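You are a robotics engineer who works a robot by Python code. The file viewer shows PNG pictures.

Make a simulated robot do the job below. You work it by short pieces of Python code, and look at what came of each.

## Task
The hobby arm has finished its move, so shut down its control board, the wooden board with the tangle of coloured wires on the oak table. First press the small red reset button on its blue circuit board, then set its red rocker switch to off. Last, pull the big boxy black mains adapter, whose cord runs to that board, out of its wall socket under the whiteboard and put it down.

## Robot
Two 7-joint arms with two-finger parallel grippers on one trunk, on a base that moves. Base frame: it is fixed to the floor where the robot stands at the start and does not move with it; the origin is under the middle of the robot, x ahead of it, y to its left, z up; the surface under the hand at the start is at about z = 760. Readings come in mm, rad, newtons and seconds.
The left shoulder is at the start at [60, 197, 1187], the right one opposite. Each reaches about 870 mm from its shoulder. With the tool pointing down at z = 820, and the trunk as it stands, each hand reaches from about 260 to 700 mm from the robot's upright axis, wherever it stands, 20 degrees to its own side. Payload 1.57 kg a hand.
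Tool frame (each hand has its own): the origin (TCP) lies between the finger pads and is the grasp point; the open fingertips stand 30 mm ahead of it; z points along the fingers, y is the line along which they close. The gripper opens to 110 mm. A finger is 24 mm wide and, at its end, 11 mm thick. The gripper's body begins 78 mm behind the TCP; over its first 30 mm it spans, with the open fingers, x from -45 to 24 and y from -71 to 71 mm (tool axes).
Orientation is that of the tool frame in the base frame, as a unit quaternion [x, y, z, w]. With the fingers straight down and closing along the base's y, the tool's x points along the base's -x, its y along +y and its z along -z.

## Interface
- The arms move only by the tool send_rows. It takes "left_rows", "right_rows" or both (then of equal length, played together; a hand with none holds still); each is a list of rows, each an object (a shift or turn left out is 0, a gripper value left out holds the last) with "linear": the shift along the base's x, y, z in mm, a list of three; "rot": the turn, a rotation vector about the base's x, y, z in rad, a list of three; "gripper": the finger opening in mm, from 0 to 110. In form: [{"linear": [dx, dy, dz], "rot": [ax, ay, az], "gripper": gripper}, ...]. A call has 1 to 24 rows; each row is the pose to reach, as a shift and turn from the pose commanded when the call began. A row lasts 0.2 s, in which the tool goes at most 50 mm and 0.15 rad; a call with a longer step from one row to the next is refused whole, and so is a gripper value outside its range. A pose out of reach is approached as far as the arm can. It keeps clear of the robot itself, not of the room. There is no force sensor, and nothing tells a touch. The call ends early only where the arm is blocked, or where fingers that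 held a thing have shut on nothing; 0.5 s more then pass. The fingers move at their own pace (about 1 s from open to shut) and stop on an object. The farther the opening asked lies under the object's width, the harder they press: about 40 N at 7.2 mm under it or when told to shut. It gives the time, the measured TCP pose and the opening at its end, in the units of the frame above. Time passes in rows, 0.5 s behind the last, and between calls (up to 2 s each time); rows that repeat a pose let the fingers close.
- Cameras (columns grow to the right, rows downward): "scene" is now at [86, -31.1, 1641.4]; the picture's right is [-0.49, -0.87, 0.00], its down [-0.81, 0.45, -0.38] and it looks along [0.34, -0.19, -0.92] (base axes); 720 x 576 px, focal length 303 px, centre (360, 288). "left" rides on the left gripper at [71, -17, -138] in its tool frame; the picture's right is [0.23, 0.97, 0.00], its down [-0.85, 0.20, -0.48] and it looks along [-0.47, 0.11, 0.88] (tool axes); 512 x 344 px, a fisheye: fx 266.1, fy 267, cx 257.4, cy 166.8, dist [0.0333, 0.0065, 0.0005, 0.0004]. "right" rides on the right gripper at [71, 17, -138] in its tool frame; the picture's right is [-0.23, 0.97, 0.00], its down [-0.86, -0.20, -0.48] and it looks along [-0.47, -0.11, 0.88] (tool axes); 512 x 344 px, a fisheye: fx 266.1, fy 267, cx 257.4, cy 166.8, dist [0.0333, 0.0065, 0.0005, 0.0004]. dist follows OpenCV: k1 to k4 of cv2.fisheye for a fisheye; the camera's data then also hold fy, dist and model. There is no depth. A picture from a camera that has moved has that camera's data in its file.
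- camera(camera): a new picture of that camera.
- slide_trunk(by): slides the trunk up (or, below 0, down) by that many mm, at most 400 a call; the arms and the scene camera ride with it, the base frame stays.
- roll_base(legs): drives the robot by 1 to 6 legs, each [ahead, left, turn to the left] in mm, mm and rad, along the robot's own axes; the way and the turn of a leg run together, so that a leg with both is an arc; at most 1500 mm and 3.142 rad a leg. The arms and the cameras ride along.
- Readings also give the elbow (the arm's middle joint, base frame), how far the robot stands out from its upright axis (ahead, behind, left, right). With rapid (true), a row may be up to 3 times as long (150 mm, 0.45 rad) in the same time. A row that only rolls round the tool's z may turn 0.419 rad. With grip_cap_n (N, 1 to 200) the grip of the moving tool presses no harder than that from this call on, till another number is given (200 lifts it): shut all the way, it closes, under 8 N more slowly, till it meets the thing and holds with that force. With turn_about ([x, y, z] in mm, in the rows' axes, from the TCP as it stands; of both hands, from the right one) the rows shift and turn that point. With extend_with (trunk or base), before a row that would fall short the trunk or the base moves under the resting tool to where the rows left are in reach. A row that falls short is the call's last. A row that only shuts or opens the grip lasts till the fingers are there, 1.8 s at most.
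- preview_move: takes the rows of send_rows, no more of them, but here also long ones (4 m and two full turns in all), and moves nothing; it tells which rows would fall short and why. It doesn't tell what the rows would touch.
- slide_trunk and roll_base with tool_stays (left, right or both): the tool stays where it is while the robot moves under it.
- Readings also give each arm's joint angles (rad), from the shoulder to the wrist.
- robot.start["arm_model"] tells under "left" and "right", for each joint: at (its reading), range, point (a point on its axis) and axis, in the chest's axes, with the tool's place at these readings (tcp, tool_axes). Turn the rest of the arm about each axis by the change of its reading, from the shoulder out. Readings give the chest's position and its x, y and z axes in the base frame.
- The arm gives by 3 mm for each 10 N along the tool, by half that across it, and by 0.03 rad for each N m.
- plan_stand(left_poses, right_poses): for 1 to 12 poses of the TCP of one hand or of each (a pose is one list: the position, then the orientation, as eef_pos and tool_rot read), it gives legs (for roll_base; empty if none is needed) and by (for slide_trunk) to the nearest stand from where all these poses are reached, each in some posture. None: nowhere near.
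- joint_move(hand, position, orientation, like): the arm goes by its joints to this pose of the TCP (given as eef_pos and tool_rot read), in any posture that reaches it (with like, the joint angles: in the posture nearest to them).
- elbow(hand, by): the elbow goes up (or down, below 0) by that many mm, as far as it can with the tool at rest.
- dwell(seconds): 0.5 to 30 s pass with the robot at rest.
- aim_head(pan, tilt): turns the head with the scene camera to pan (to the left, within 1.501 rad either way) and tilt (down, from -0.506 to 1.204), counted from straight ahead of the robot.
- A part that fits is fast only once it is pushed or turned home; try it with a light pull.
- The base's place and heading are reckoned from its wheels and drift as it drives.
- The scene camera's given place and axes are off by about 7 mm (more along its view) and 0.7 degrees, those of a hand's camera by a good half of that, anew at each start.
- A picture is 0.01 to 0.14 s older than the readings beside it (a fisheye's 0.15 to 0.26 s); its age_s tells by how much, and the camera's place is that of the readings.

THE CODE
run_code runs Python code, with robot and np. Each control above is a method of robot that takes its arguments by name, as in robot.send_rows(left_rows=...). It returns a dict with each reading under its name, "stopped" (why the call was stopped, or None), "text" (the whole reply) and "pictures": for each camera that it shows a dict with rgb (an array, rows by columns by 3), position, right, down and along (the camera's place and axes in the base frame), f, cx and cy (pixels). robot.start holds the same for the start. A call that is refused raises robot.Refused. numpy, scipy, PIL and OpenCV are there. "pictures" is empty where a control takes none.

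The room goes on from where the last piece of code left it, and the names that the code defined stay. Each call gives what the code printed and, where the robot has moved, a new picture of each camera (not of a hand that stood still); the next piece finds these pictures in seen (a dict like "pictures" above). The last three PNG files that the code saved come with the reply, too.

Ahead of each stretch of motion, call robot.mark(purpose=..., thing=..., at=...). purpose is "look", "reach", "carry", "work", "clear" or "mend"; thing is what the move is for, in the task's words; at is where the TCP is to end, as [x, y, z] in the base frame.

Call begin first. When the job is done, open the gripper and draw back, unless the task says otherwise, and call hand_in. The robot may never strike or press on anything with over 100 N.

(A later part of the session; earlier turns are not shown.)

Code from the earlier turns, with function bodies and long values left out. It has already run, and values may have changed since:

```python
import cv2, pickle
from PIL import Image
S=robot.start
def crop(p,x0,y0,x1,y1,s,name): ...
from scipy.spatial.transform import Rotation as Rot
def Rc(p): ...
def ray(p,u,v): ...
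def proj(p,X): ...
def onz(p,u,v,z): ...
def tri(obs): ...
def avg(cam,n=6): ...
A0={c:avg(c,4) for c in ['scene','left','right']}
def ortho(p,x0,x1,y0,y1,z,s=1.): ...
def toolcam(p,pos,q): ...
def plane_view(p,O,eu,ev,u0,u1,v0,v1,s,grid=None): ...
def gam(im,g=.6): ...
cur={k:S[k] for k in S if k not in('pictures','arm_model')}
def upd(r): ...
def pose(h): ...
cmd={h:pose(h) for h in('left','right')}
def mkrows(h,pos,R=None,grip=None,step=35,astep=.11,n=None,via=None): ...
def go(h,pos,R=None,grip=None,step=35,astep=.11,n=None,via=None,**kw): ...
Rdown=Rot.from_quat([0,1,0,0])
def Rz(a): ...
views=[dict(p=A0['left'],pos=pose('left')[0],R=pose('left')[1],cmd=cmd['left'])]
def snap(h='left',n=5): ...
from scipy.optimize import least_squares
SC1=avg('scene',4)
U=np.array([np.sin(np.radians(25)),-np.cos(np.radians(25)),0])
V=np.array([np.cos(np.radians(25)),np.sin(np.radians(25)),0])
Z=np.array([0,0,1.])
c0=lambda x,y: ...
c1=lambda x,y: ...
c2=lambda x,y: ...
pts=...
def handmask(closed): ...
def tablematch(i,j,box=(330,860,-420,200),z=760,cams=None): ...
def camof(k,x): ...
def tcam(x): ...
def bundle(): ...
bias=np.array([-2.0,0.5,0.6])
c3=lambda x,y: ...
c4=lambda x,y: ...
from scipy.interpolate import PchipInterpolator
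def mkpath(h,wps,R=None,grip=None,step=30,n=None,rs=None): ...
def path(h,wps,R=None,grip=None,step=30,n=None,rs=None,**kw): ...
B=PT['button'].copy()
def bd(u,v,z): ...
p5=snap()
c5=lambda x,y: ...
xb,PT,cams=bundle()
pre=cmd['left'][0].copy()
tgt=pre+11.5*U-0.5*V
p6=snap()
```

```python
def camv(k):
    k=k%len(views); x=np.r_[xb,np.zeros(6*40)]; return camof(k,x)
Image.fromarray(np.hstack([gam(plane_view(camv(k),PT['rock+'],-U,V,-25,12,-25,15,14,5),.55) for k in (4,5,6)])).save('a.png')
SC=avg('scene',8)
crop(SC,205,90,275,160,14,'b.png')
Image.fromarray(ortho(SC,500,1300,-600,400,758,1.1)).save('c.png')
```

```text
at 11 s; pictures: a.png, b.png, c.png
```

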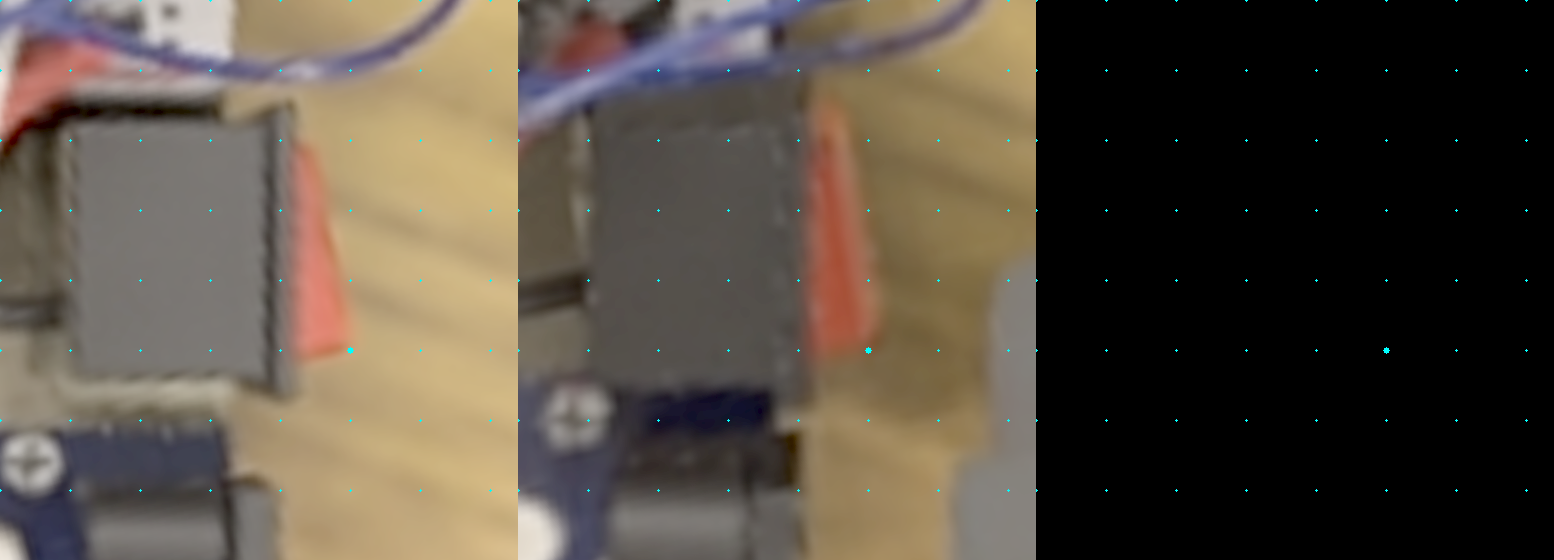

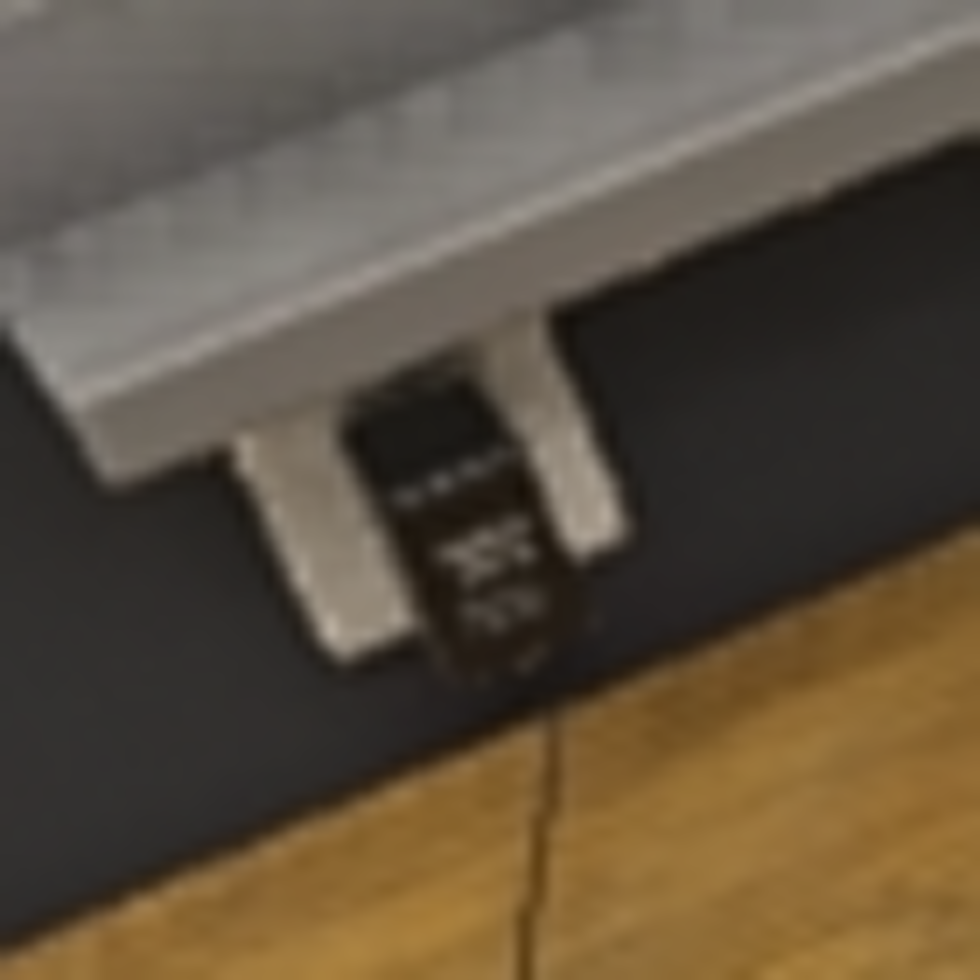

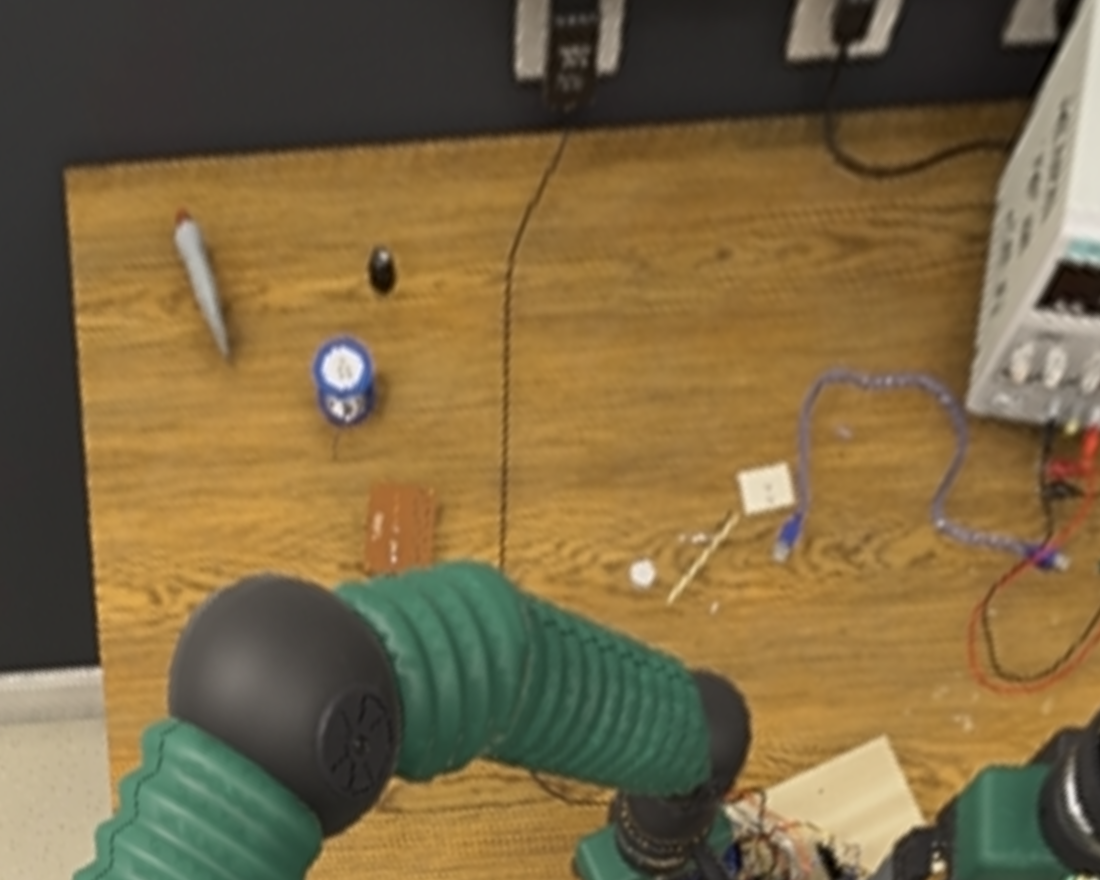

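```python
def camv(k):
    k=k%len(views); x=np.r_[xb[:7+6*len(cams)],np.zeros(6*40)]; return camof(k,x)
Image.fromarray(np.hstack([gam(plane_view(camv(k),PT['rock+'],-U,V,-25,12,-25,15,14,5),.55) for k in (4,5,6)])).save('a.png')
# scene camera vs left camera on the table
for k in (0,1,2):
    pass
Image.fromarray(np.hstack([ortho(p,450,1000,-600,350,758,.7) for p in (SC1,camv(0))])).save('b.png')
for n,(a,k,b) in dict(green=((249,257),0,(250,154)),usbplug=((331.5,189),1,(36,171)),corner=((377.3,211.6),0,(58,95.2))).items():
    z=770 if n=='corner' else 762
    print(n,onz(SC,*a,z),onz(camv(k),*b,z))
print('floor/wall scene',onz(SC1,0,393,0),onz(SC1,135,322,0),' left cam',onz(camv(0),392,190,0),onz(camv(0),485,203,0))
print('table left edge, left cam',onz(camv(0),405,2,758),onz(camv(0),365,150,758),onz(camv(0),336,225,758))
print('wheel',onz(A0['right'],283,22,40),onz(A0['right'],298,25,100),onz(A0['right'],365,18,150),onz(A0['right'],315,0,150),onz(A0['right'],410,5,150))
print('base in left',[onz(camv(5),*uv,200) for uv in[(450,2),(511,85)]])
print(cur['text'])
```

```text
green [677.771  55.968 762.   ] [662.991  60.502 762.   ]
usbplug [ 795.138 -307.232  762.   ] [ 783.506 -304.889  762.   ]
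corner [ 623.731 -399.118  770.   ] [ 610.3   -396.466  770.   ]
floor/wall scene [1068.731 1535.367   -0.   ] [1113.569  840.656    0.   ]  left cam [1056.904 1033.543    0.   ] [ 994.45  1983.398    0.   ]
table left edge, left cam [269.758 280.658 758.   ] [595.043 307.876 758.   ] [812.126 322.945 758.   ]
wheel [ 222.34  -190.448   40.   ] [ 246.754 -139.726  100.   ] [257.641 125.522 150.   ] [161.908 -63.062 150.   ] [219.947 338.551 150.   ]
base in left [array([-95.443, 151.399, 200.   ]), array([-146.256,  563.807,  200.   ])]
clock: 11.1
left_eef_pos: [442.7, -166.1, 803.2]
left_tool_rot: [-0.217, 0.976, -0.003, 0.001]
left_opening: 0.0
left_joint angles: [-0.456, 1.271, 0.513, 1.267, -0.726, 0.782, 1.62]
left_elbow: [326.0, 49.1, 1247.9]
right_eef_pos: [317.0, -321.2, 1077.1]
right_tool_rot: [0.0, 1.0, 0.001, -0.001]
right_opening: 109.9
right_joint angles: [0.379, -0.033, -0.065, 2.316, -0.003, 0.859, -0.442]
right_elbow: [82.4, -208.7, 1501.3]
left joints allow a turn about the tool's z of: [4.712, 0.0]
trunk travel left (down, up): [-682.0, 308.0]
robot x, y, heading: [-0.4, -1.1, -0.001]
stands out: [491.0, 320.0, 308.0, 392.0]
chest position: [2.4, -2.4, 1185.7]
chest axes: [[1.0, 0.0, -0.002], [0.0, 1.0, 0.0016], [0.002, -0.0016, 1.0]]
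head pan, tilt: [-0.508, 1.176]
at 11 s; pictures: a.png, b.png
```

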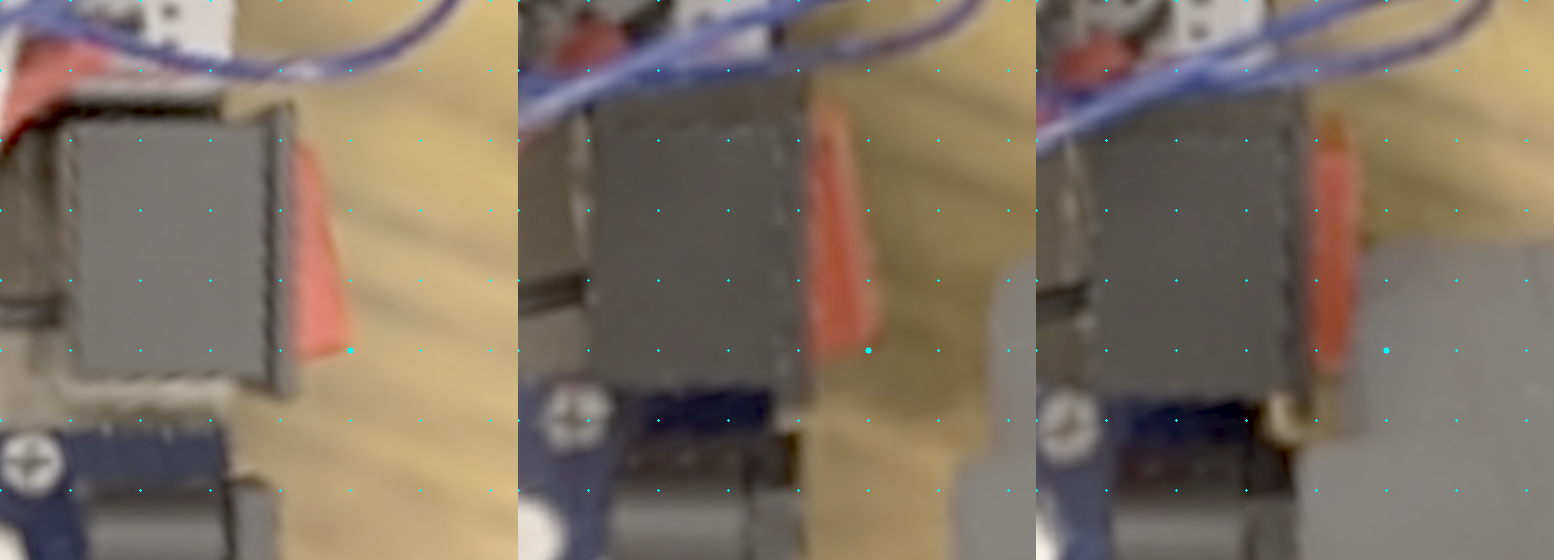

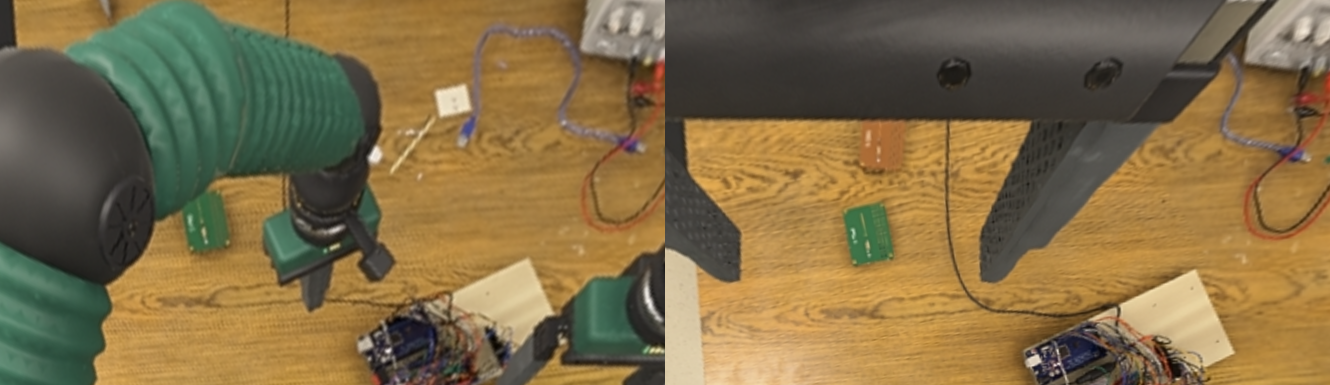

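```python
tgt=cmd['left'][0]+1.3*U+0.5*V
robot.mark(purpose='work',thing='red rocker switch',at=tgt.tolist())
r=go('left',tgt,n=1)
p7=snap()
Image.fromarray(np.hstack([gam(plane_view(camv(k),PT['rock+'],-U,V,-25,12,-25,15,14,5),.55) for k in (5,6,7)])).save('a.png')
```

```text
left at [ 443.5 -167.6  803.8] err [-2.246  1.08   1.4  ] rot err [-0.003 -0.003  0.001] open 0.0 t 11.6
at 12 s; pictures: scene, a.png
```

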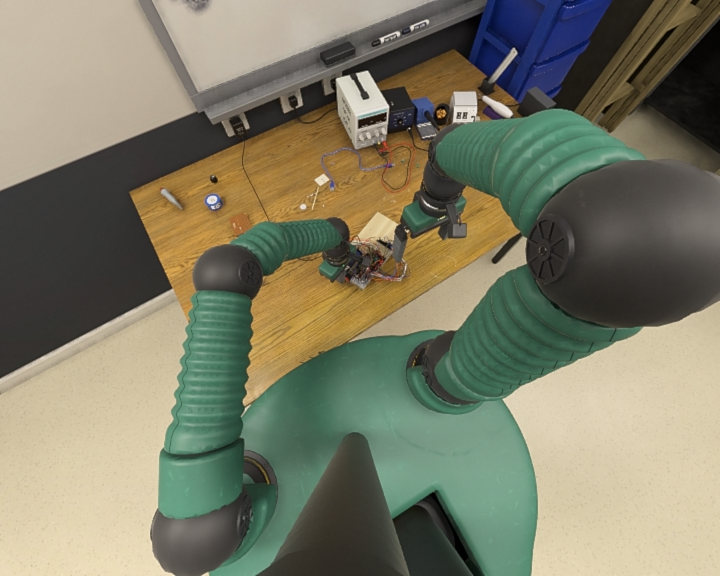

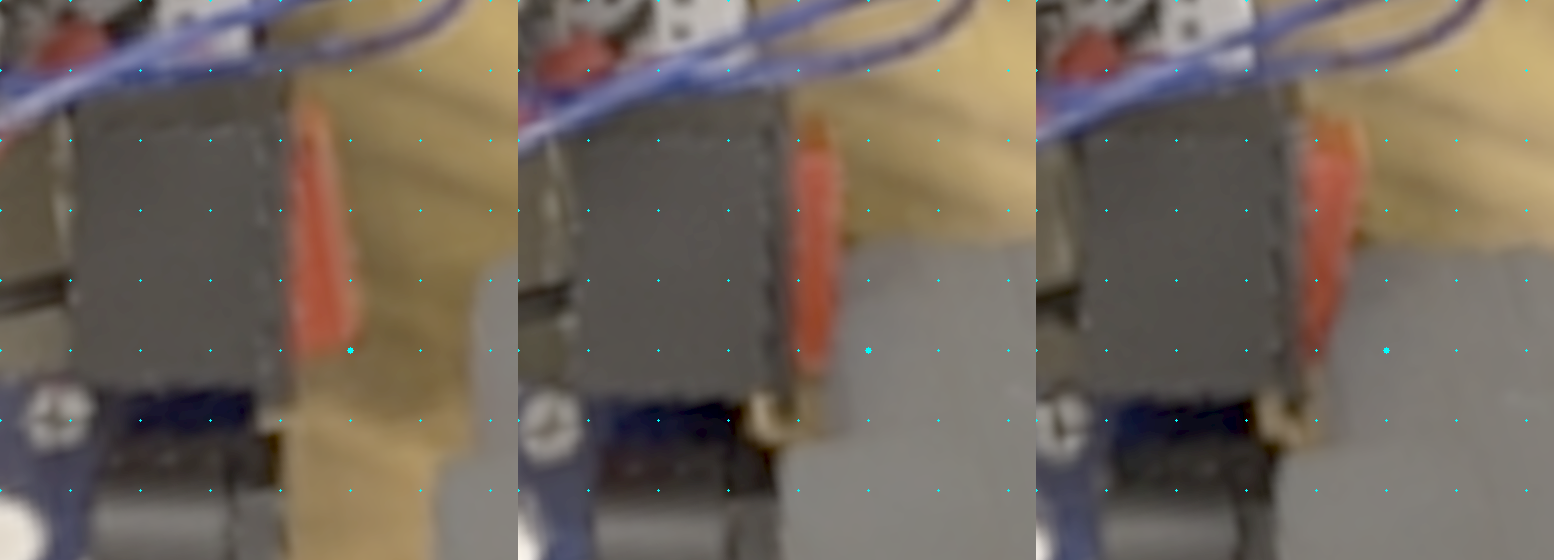

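```python
# correct the scene camera with table points measured by the left camera
obs=[((249,257),onz(camv(0),250,154,762)),((331.5,189),onz(camv(1),36,171,762)),((377.3,211.6),onz(camv(0),58,95.2,770)),((325+305/15-.5,240+303/15-.5),PT['chip']),((325+150/15-.5,240+425/15-.5),(PT['usb_r-']+PT['usb_f+'])/2)]
def scorr(p,e):
    q=dict(p); M=Rc(p); q['position']=p['position']+M@e[:3]; q['right'],q['down'],q['along']=(M@Rot.from_rotvec(e[3:]).as_matrix()).T; return q
es=least_squares(lambda e:np.r_[e[:3]/6,e[3:]/.009,np.ravel([(proj(scorr(SC1,e),X)[0]-uv)/.6 for uv,X in obs])],np.zeros(6)); print(es.x,es.fun[6:]); es=es.x
Sc=scorr(SC,es)
a,b=onz(Sc,129.5,191,758),onz(Sc,453,49.5,758); print('far edge',a,b,'near',onz(Sc,231,414,758),onz(Sc,520,232,758))
Wl=(a-b)/np.linalg.norm(a-b); Wn=np.cross(Wl,Z); print(Wn,np.degrees(np.arctan2(Wn[1],Wn[0])))
def onwall(p,u,v,off,a=a):
    o,d=ray(p,u,v); return o+d*((a-o)@Wn-off)/(d@Wn)
cs=lambda x,y:(205+x/14-.5,90+y/14-.5)
for n,xy,off in[('plate bl',(340,668),3),('plate br',(632,538),3),('ad top back l',(340,420),3),('ad top back r',(465,365),3),('ad top front l',(385,505),40),('ad top front r',(520,450),40),('ad bottom',(510,675),40),('tray back',(5,320),0),('tray front top',(75,412),65),('tray front bot',(115,492),65)]: print(n,onwall(Sc,*cs(*xy),off))
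crop(gam(A0['right']['rgb']),250,0,440,60,6,'a.png'); crop(gam(p6['rgb']),400,0,512,120,6,'b.png')
def Rgr(pitch,roll=0,yaw=4.2): return Rz(yaw)*Rot.from_euler('y',-(90-pitch),degrees=True)*Rdown*Rz(roll)
for roll in(0,180):
  for h in('left','right'):
    q=Rgr(20,roll).as_quat().tolist()
    print(h,roll,robot.plan_stand(**{h+'_poses':[[1130,-105,835]+q,[1020,-113,835]+q]})['text'])
```

```text
[ 3.805  5.621 -6.227 -0.006  0.002 -0.004] [-0.832  0.456 -0.099 -0.892 -0.011  0.316  0.45   0.624  0.652 -0.265]
far edge [1127.578  340.471  758.   ] [ 1234.498 -1166.454   758.   ] near [239.112 273.987 758.   ] [ 310.401 -787.855  758.   ]
[ 0.997  0.071 -0.   ] 4.058478578153038
plate bl [1153.175  -62.673  800.257]
plate br [1159.284 -148.778  801.475]
ad top back l [1155.088  -89.637  863.302]
ad top back r [1157.568 -124.586  864.012]
ad top front l [1117.968  -89.256  865.47 ]
ad top front r [1120.583 -126.119  864.979]
ad bottom [1118.814 -101.177  808.307]
tray back [1153.59   -26.134  915.954]
tray front top [1088.777  -31.072  934.645]
tray front bot [1088.764  -30.901  913.428]
left 0 legs: None
by: None
right 0 legs: [[675.0, 450.0, 0.0]]
by: 0.0
left 180 legs: None
by: None
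right 180 legs: [[675.0, 450.0, 0.0]]
by: 0.0
at 12 s; pictures: scene, a.png, b.png
```

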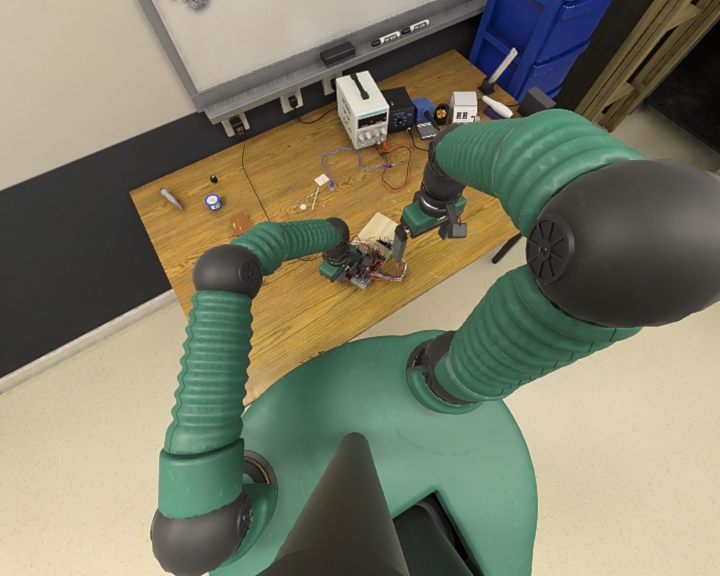

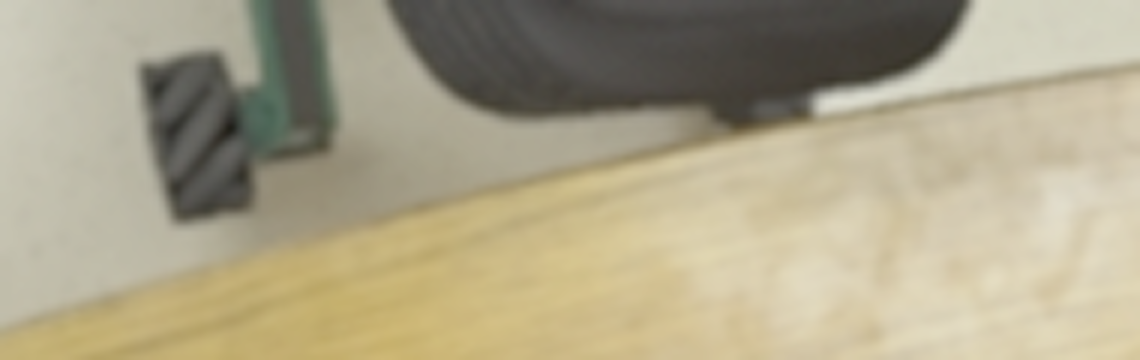

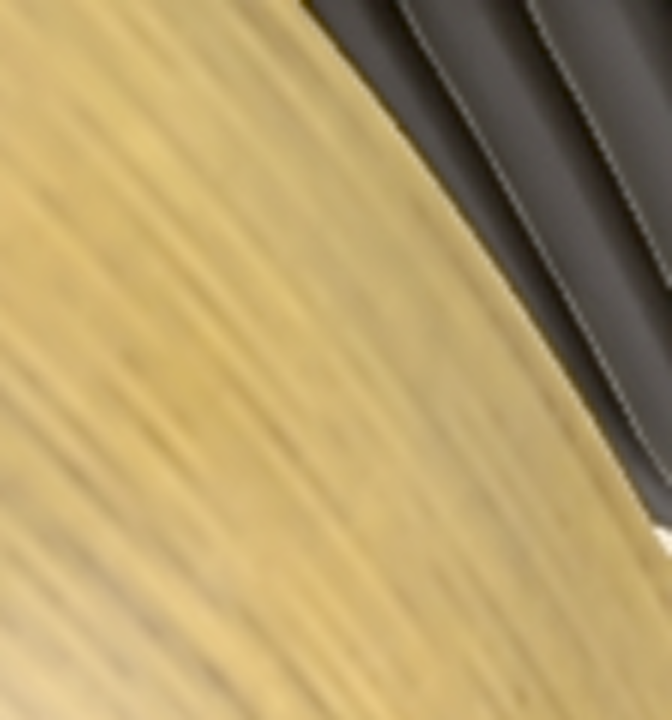

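```python
AM=S['arm_model']
def fk(h,q,full=False):
    m=AM[h]; R=np.eye(3); t=np.zeros(3); P=[]
    for i in range(7):
        ax=np.array(m['axis'][i]); ax/=np.linalg.norm(ax); p=np.array(m['point'][i]); P.append(R@p+t)
        Ri=cv2.Rodrigues(ax*(q[i]-m['at'][i]))[0]; t=R@(p-Ri@p)+t; R=R@Ri
    X=R@np.array(m['tcp'])+t; M=R@np.array(m['tool_axes']).T
    return (X,M,P) if full else (X,M)
print(fk('left',cur['left_joint angles'])[0]+cur['chest position'])
def ik(h,pos,R,stand,dz=0,q0=None):
    Rb=Rz(stand[2]); p=Rb.inv().apply(np.array(pos)-[stand[0]+2,stand[1],1186+dz]); M=(Rb.inv()*R).as_matrix()
    rg=np.array(AM[h]['range']); q0=np.array(AM[h]['at'] if q0 is None else q0); mid=rg.mean(1); hw=(rg[:,1]-rg[:,0])/2
    def f(q):
        X,N=fk(h,q); return np.r_[X-p,200*Rot.from_matrix(N@M.T).as_rotvec(),.3*(q-q0),2*((q-mid)/hw)**4]
    s=least_squares(f,np.clip(q0,rg[:,0]+.01,rg[:,1]-.01),bounds=(rg[:,0],rg[:,1]))
    return s.x,np.linalg.norm(s.fun[:6]),Rb.apply(fk(h,s.x,True)[2][3])+[stand[0]+2,stand[1],1186+dz]
for stand in[(675,540,4),(640,560,-20),(620,580,-40),(720,580,-40),(700,560,-20)]:
  for roll in(0,180):
    q=None
    for n,pos,pit in[('pre',[1030,-113,838],20),('grasp',[1125,-106,838],20),('down',[1000,-170,800],90)]:
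        best=min([ik('right',pos,Rgr(pit,roll),stand,0,q0) for q0 in([q] if q is not None else [None,[1.3,1,0,1.3,1.5,1,1.5],[1.3,1,0,1.3,-1.5,1,-1.5]])],key=lambda r:round(r[1],0)); q=best[0]
        print(stand,roll,n,q.round(2),round(best[1],1),best[2].round())
Image.fromarray(np.hstack([ortho(p,-700,1300,-500,1500,0,.4) for p in(A0['scene'],SC)])).save('a.png')
```

```text
[ 442.281 -167.667  805.922]
(675, 540, 4) 0 pre [ 1.43  1.48 -0.15  1.21 -1.55 -1.34  0.48] 0.0 [ 808.   42. 1181.]
(675, 540, 4) 0 grasp [ 1.29  1.5  -0.08  1.13 -1.47 -1.2   0.55] 0.0 [ 854.   54. 1174.]
(675, 540, 4) 0 down [ 0.79  1.66 -1.17  0.85 -1.77 -1.21  1.52] 0.0 [ 959.  121. 1145.]
(675, 540, 4) 180 pre [ 1.52  1.47 -0.01  1.21  1.45  1.25  0.48] 0.0 [ 785.   38. 1183.]
(675, 540, 4) 180 grasp [1.38 1.5  0.07 1.13 1.52 1.11 0.55] 0.0 [ 831.   47. 1174.]
(675, 540, 4) 180 down [ 0.89  1.51 -0.75  0.85  0.91  1.04  1.61] 0.0 [ 942.  103. 1181.]
(640, 560, -20) 0 pre [ 1.39  1.91  1.18  0.98 -0.04  0.69 -1.94] 0.0 [ 612.   66. 1072.]
(640, 560, -20) 0 grasp [ 1.07  1.96  1.31  0.66 -0.06  0.71 -1.88] 0.0 [ 707.   81. 1060.]
(640, 560, -20) 0 down [ 0.65  1.69  0.35  0.23 -0.38  1.15 -0.99] 22.8 [ 805.  107. 1116.]
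(640, 560, -20) 180 pre [1.09 1.6  0.4  0.98 1.16 0.92 0.7 ] 0.0 [ 684.   51. 1146.]
(640, 560, -20) 180 grasp [0.87 1.73 0.46 0.66 1.11 0.86 0.9 ] 0.0 [ 748.   78. 1106.]
(640, 560, -20) 180 down [ 0.56  1.7  -0.44  0.23  0.47  1.15  2.06] 22.9 [ 805.  107. 1116.]
(620, 580, -40) 0 pre [ 0.5   1.93  0.88  0.23  0.51  0.93 -1.95] 12.2 [ 670.  139. 1057.]
(620, 580, -40) 0 grasp [ 0.33  1.91  0.91  0.23  0.55  0.69 -1.91] 41.5 [ 712.  162. 1064.]
(620, 580, -40) 0 down [ 0.17  1.69 -0.13  0.23  0.15  0.95 -0.98] 77.0 [ 733.  157. 1116.]
(620, 580, -40) 180 pre [0.45 1.9  0.43 0.23 1.   0.97 1.15] 12.3 [ 670.  139. 1058.]
(620, 580, -40) 180 grasp [0.29 1.88 0.48 0.23 1.03 0.73 1.18] 41.6 [ 712.  162. 1064.]
(620, 580, -40) 180 down [ 0.14  1.7  -0.44  0.23  0.48  0.96  2.12] 77.0 [ 733.  157. 1116.]
(720, 580, -40) 0 pre [ 0.92  1.9   1.14  0.68  0.09  0.88 -1.97] 0.0 [ 660.  102. 1073.]
(720, 580, -40) 0 grasp [ 0.52  1.96  1.17  0.23  0.19  0.94 -1.91] 6.9 [ 768.  139. 1056.]
(720, 580, -40) 0 down [ 0.33  1.69  0.2   0.23 -0.22  1.09 -1.05] 38.4 [ 804.  136. 1117.]
(720, 580, -40) 180 pre [0.75 1.73 0.49 0.68 0.92 1.   0.91] 0.0 [ 694.   95. 1108.]
(720, 580, -40) 180 grasp [0.47 1.91 0.51 0.23 0.91 0.98 1.15] 7.0 [ 768.  139. 1056.]
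(720, 580, -40) 180 down [ 0.26  1.7  -0.43  0.23  0.46  1.1   2.01] 38.5 [ 804.  136. 1117.]
(700, 560, -20) 0 pre [ 1.55  1.87  1.11  1.1  -0.01  0.72 -1.99] 0.0 [ 624.   69. 1082.]
(700, 560, -20) 0 grasp [ 1.32  1.95  1.28  0.93 -0.15  0.66 -1.87] 0.0 [ 697.   70. 1062.]
(700, 560, -20) 0 down [ 0.75  1.7   0.51  0.24 -0.54  1.22 -1.05] 2.2 [ 843.   93. 1117.]
(700, 560, -20) 180 pre [1.18 1.54 0.33 1.1  1.18 1.   0.61] 0.0 [ 712.   45. 1163.]
(700, 560, -20) 180 grasp [1.02 1.62 0.42 0.93 1.17 0.88 0.72] 0.0 [ 766.   57. 1139.]
(700, 560, -20) 180 down [ 0.62  1.7  -0.55  0.24  0.58  1.23  1.96] 2.3 [ 846.   94. 1117.]
at 12 s; pictures: a.png
```

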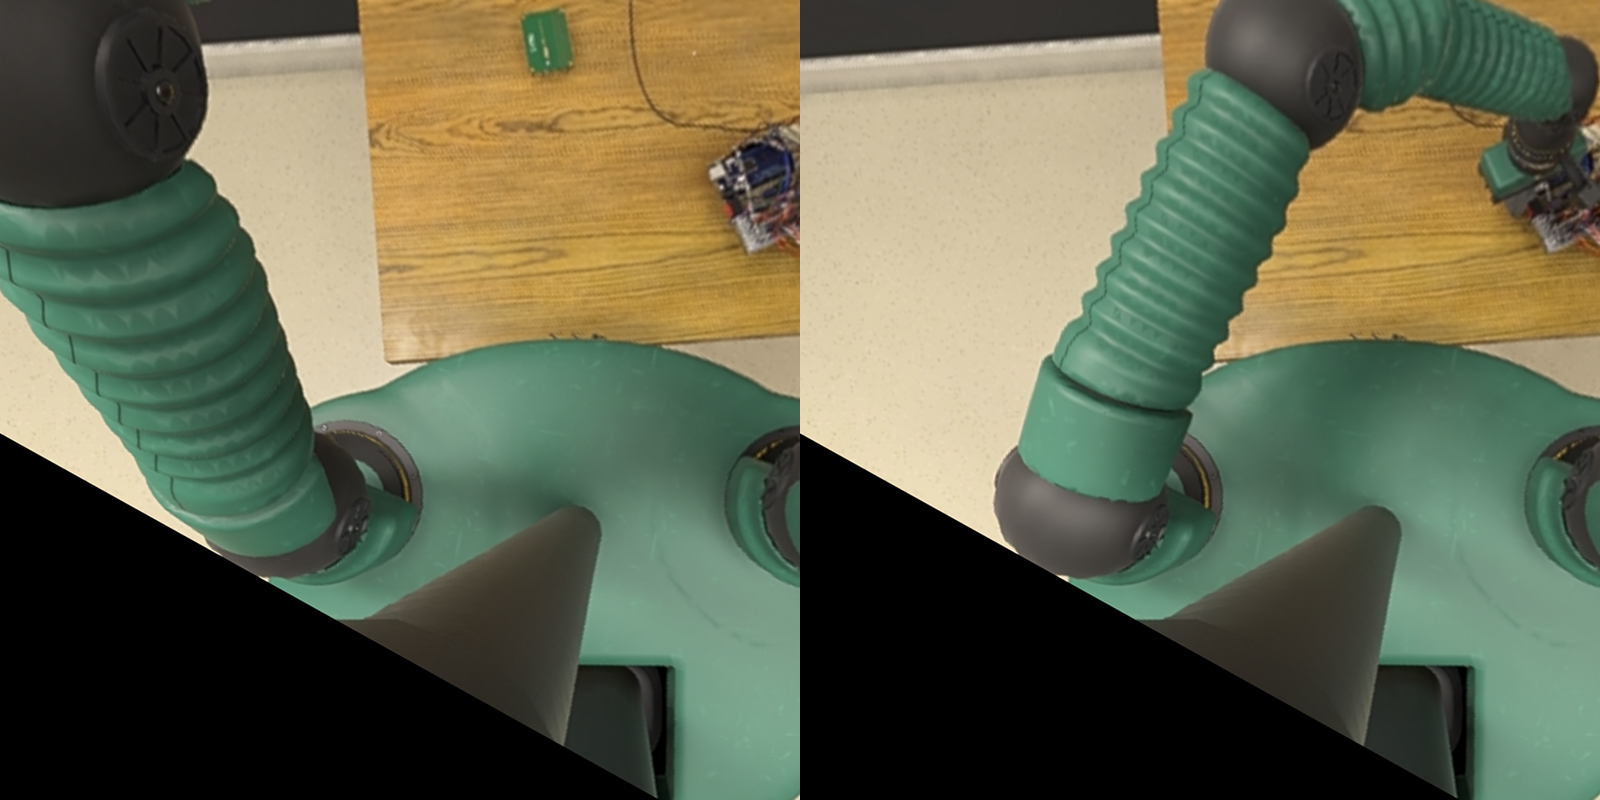

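```python
p0=cmd['left'][0]; park=np.array([245,400,1060.])
robot.mark(purpose='clear',thing='red rocker switch',at=park.tolist())
rows,Rp=mkpath('left',[p0-22*U+6*Z,p0-70*U+70*Z,[370,130,990],park],Rz(80)*Rdown,step=40,rs=(.12,1))
for i,rw in enumerate(rows): rw['gripper']=0 if i<6 else 110
print(len(rows),robot.preview_move(left_rows=rows)['text'])
r=upd(robot.send_rows(left_rows=rows)); cmd['left']=(park,Rp); print(r['text'])
SC2=avg('scene',6); crop(SC2,325,240,385,295,12,'a.png')
```

```text
22 every row is in reach
clock: 17.2
left_eef_pos: [245.3, 398.2, 1060.9]
left_tool_rot: [-0.641, 0.767, 0.002, 0.001]
left_opening: 110.1
left_joint angles: [1.094, -0.03, 0.26, 2.377, 0.01, 0.794, 0.552]
left_elbow: [78.7, 215.2, 1496.6]
right_eef_pos: [316.7, -319.3, 1078.2]
right_tool_rot: [0.0, 1.0, 0.0, 0.0]
right_opening: 109.9
right_joint angles: [0.379, -0.026, -0.066, 2.313, -0.003, 0.857, -0.443]
right_elbow: [85.2, -209.5, 1497.8]
left joints allow a turn about the tool's z of: [3.491, -2.443]
trunk travel left (down, up): [-682.0, 308.0]
robot x, y, heading: [-0.4, -1.1, -0.001]
stands out: [371.0, 321.0, 454.0, 390.0]
chest position: [1.2, 0.0, 1185.0]
chest axes: [[1.0, 0.0, -0.001], [0.0, 1.0, -0.0002], [0.001, 0.0002, 1.0]]
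head pan, tilt: [-0.508, 1.176]
at 17 s; pictures: scene, left, a.png
```

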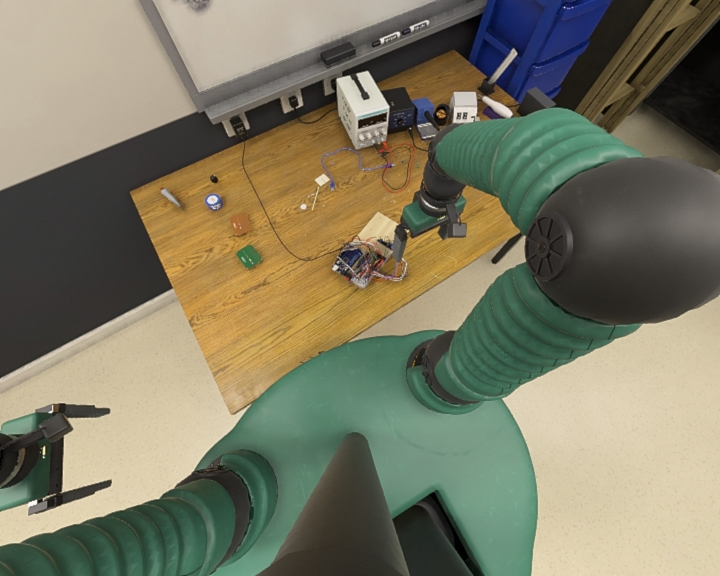

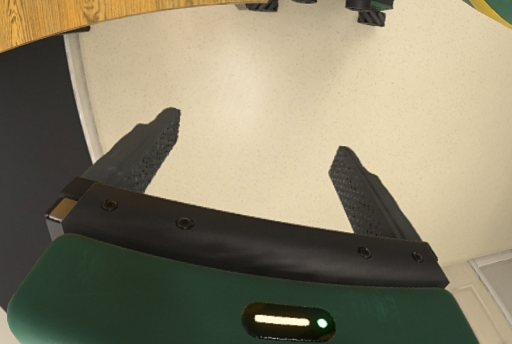

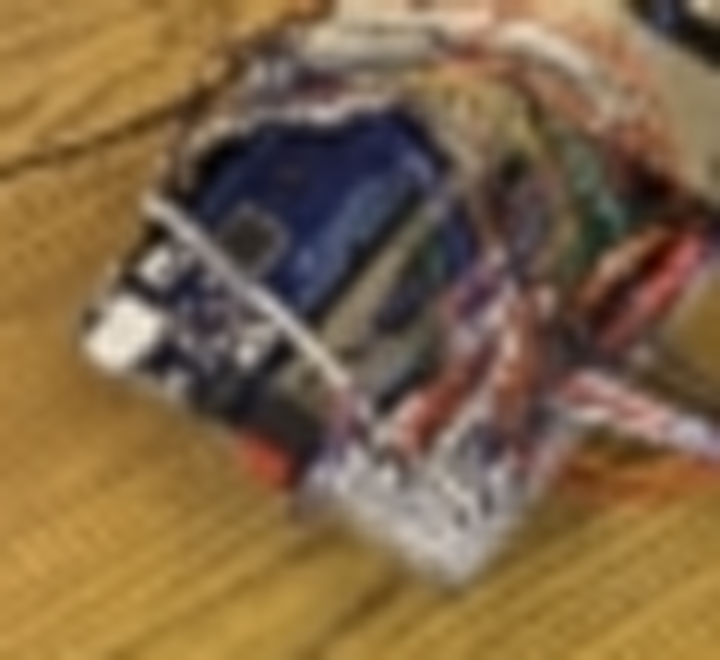

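```python
RR=avg('right',4)
def big(p,x0,y0,x1,y1,s): return cv2.resize(p['rgb'][y0:y1,x0:x1],None,fx=s,fy=s,interpolation=cv2.INTER_CUBIC)
Image.fromarray(np.hstack([big(p,220,80,380,220,5) for p in(A0['right'],RR)])).save('a.png')
Image.fromarray(np.hstack([big(p,320,205,420,295,8) for p in(A0['scene'],SC2)])).save('b.png')
LL=seen['left']; print([onz(LL,*uv,40).round() for uv in[(247,10),(278,12),(360,24),(385,26)]],[onz(LL,*uv,0).round() for uv in[(80,35),(102,150),(480,15),(470,260),(75,30)]])
```

```text
[array([293., 235.,  40.]), array([166., 236.,  40.]), array([-190.,  243.,   40.]), array([-310.,  231.,   40.])] [array([1107.,  300.,    0.]), array([1074.,  918.,    0.]), array([-891.,   34.,    0.]), array([-1734.,  1831.,    -0.]), array([1135.,  272.,    0.])]
at 17 s; pictures: a.png, b.png
```

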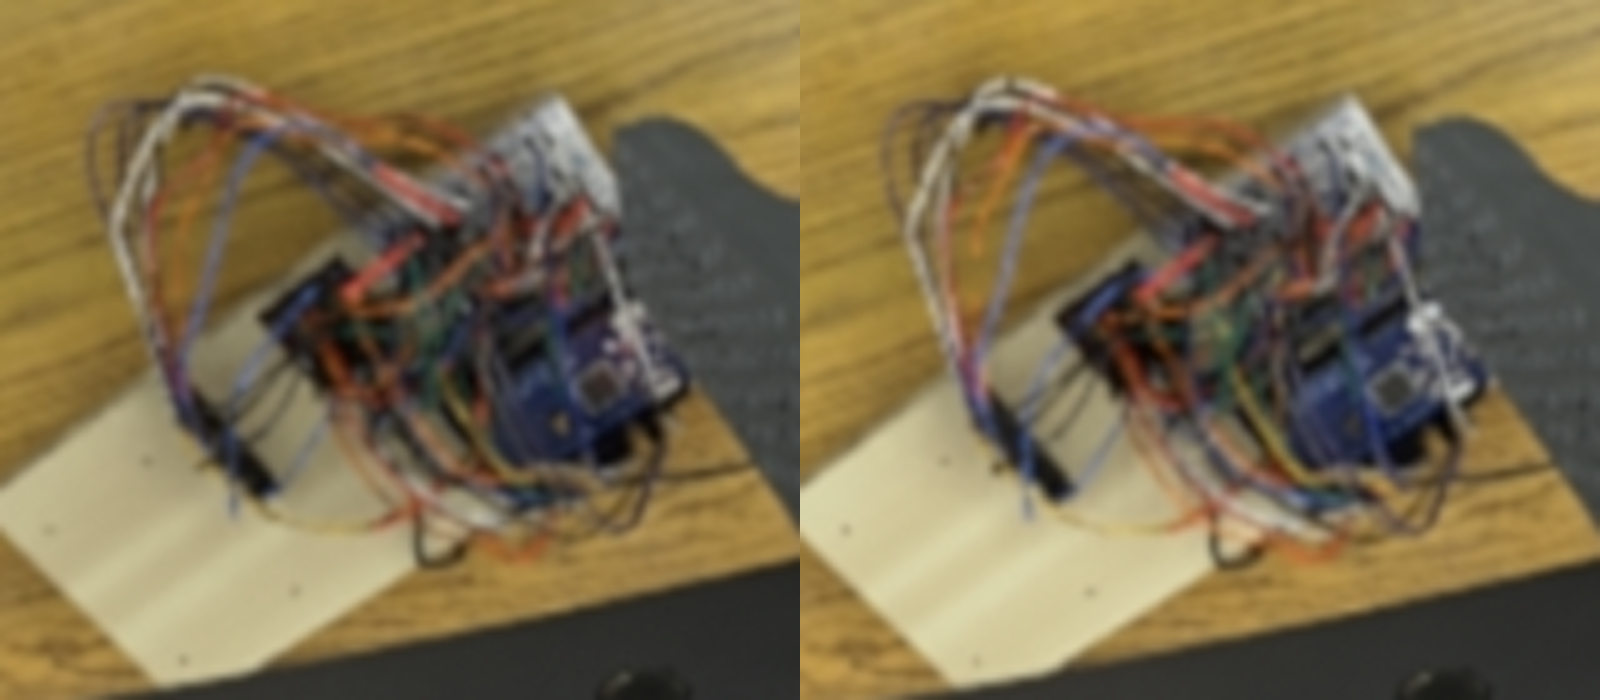

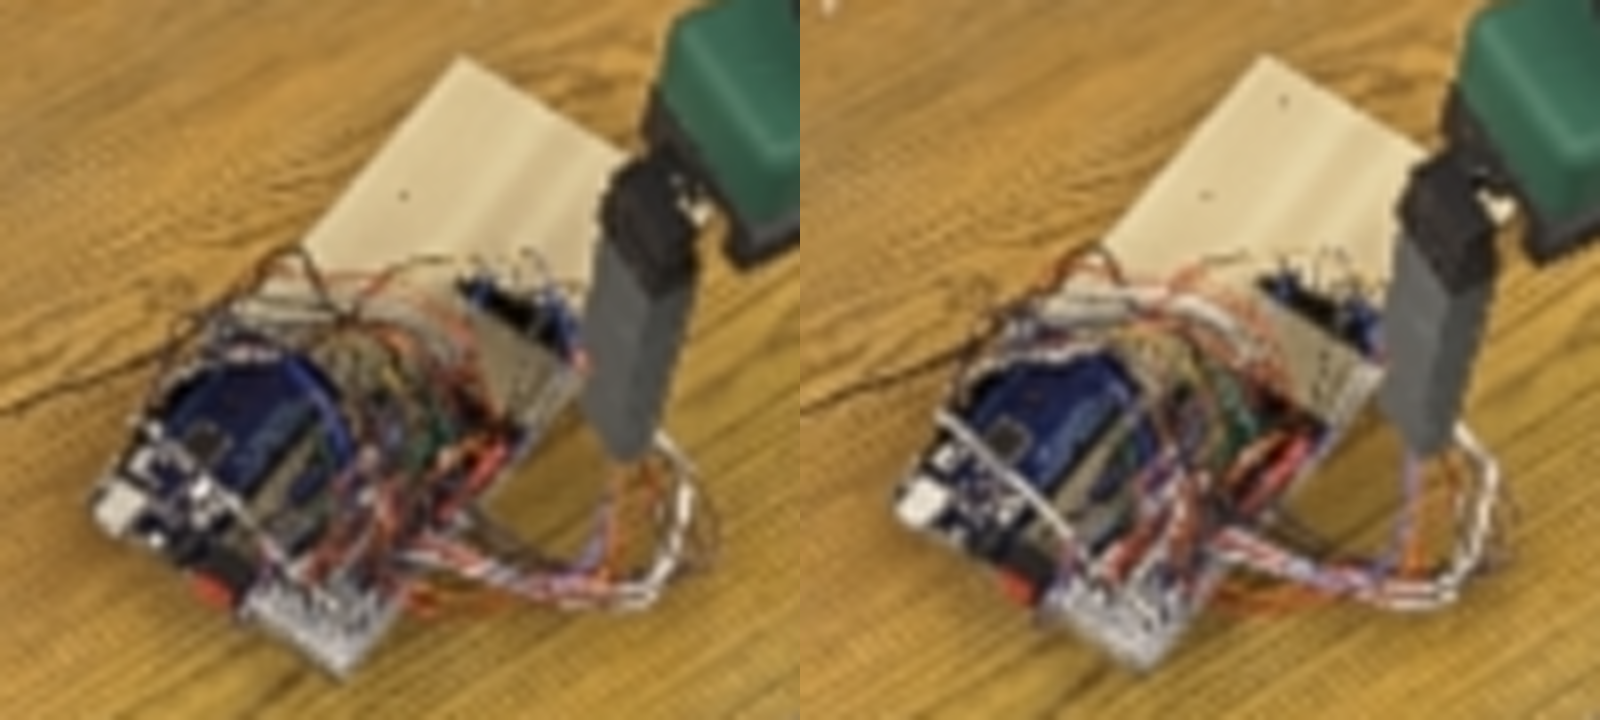

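```python
robot.mark(purpose='reach',thing='big boxy black mains adapter',at=[989,254,1078])
r=upd(robot.roll_base(legs=[[-18,505,0.071],[688,0,0]])); print(r['text'])
cmd={h:pose(h) for h in('left','right')}
```

```text
clock: 23.6
left_eef_pos: [861.4, 955.7, 1061.6]
left_tool_rot: [-0.666, 0.746, -0.001, 0.0]
left_opening: 110.1
left_joint angles: [1.096, -0.031, 0.258, 2.377, 0.01, 0.792, 0.55]
left_elbow: [711.6, 759.3, 1497.7]
right_eef_pos: [980.1, 242.8, 1077.6]
right_tool_rot: [-0.032, 0.999, 0.0, -0.001]
right_opening: 109.9
right_joint angles: [0.379, -0.028, -0.066, 2.314, -0.003, 0.857, -0.443]
right_elbow: [742.2, 336.2, 1497.0]
trunk travel left (down, up): [-681.0, 309.0]
robot x, y, heading: [646.9, 543.4, 0.068]
stands out: [370.0, 325.0, 454.0, 390.0]
chest position: [645.3, 542.5, 1185.1]
chest axes: [[0.9979, 0.0641, -0.0002], [-0.0641, 0.9979, -0.0002], [0.0002, 0.0002, 1.0]]
head pan, tilt: [-0.508, 1.176]
at 24 s; pictures: scene, right, left
```

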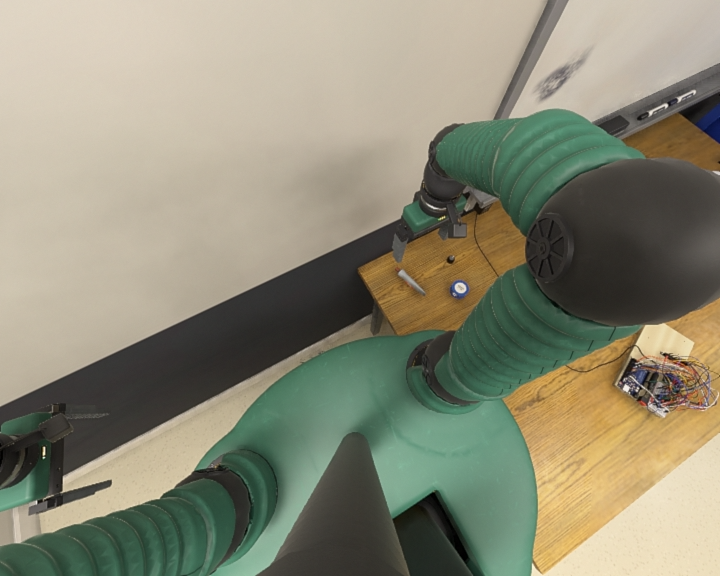

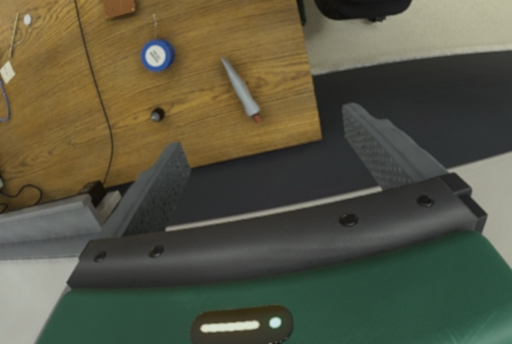

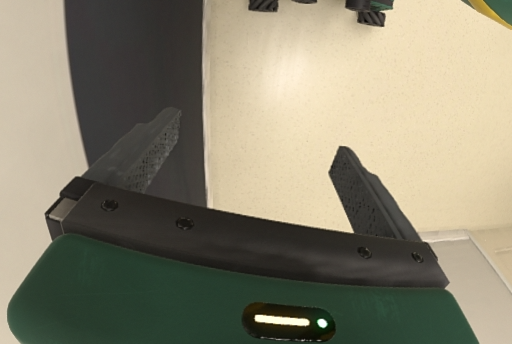

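```python
rv_=[]
def rsnap(n=6):
    p=avg('right',n); rv_.append(dict(p=p,pos=pose('right')[0],R=pose('right')[1],cmd=cmd['right'])); return p
q0=rsnap(); SC3=avg('scene',6)
crop(gam(q0['rgb'],.6),50,150,140,240,10,'a.png')
Image.fromarray(np.hstack([big(A0['right'],150,130,210,190,12),big(q0,325,90,385,150,12)])).save('b.png')
Image.fromarray(np.hstack([ortho(p,700,1250,-350,400,758,1.1) for p in(q0,scorr(SC2,es))])).save('c.png')
print(onz(q0,322,138,758),onz(q0,192,167,758),onz(scorr(SC3,es),358,269,758))
```

```text
[1111.785  343.922  758.   ] [1131.347   84.695  758.   ] [1112.071  337.447  758.   ]
at 24 s; pictures: a.png, b.png, c.png
```

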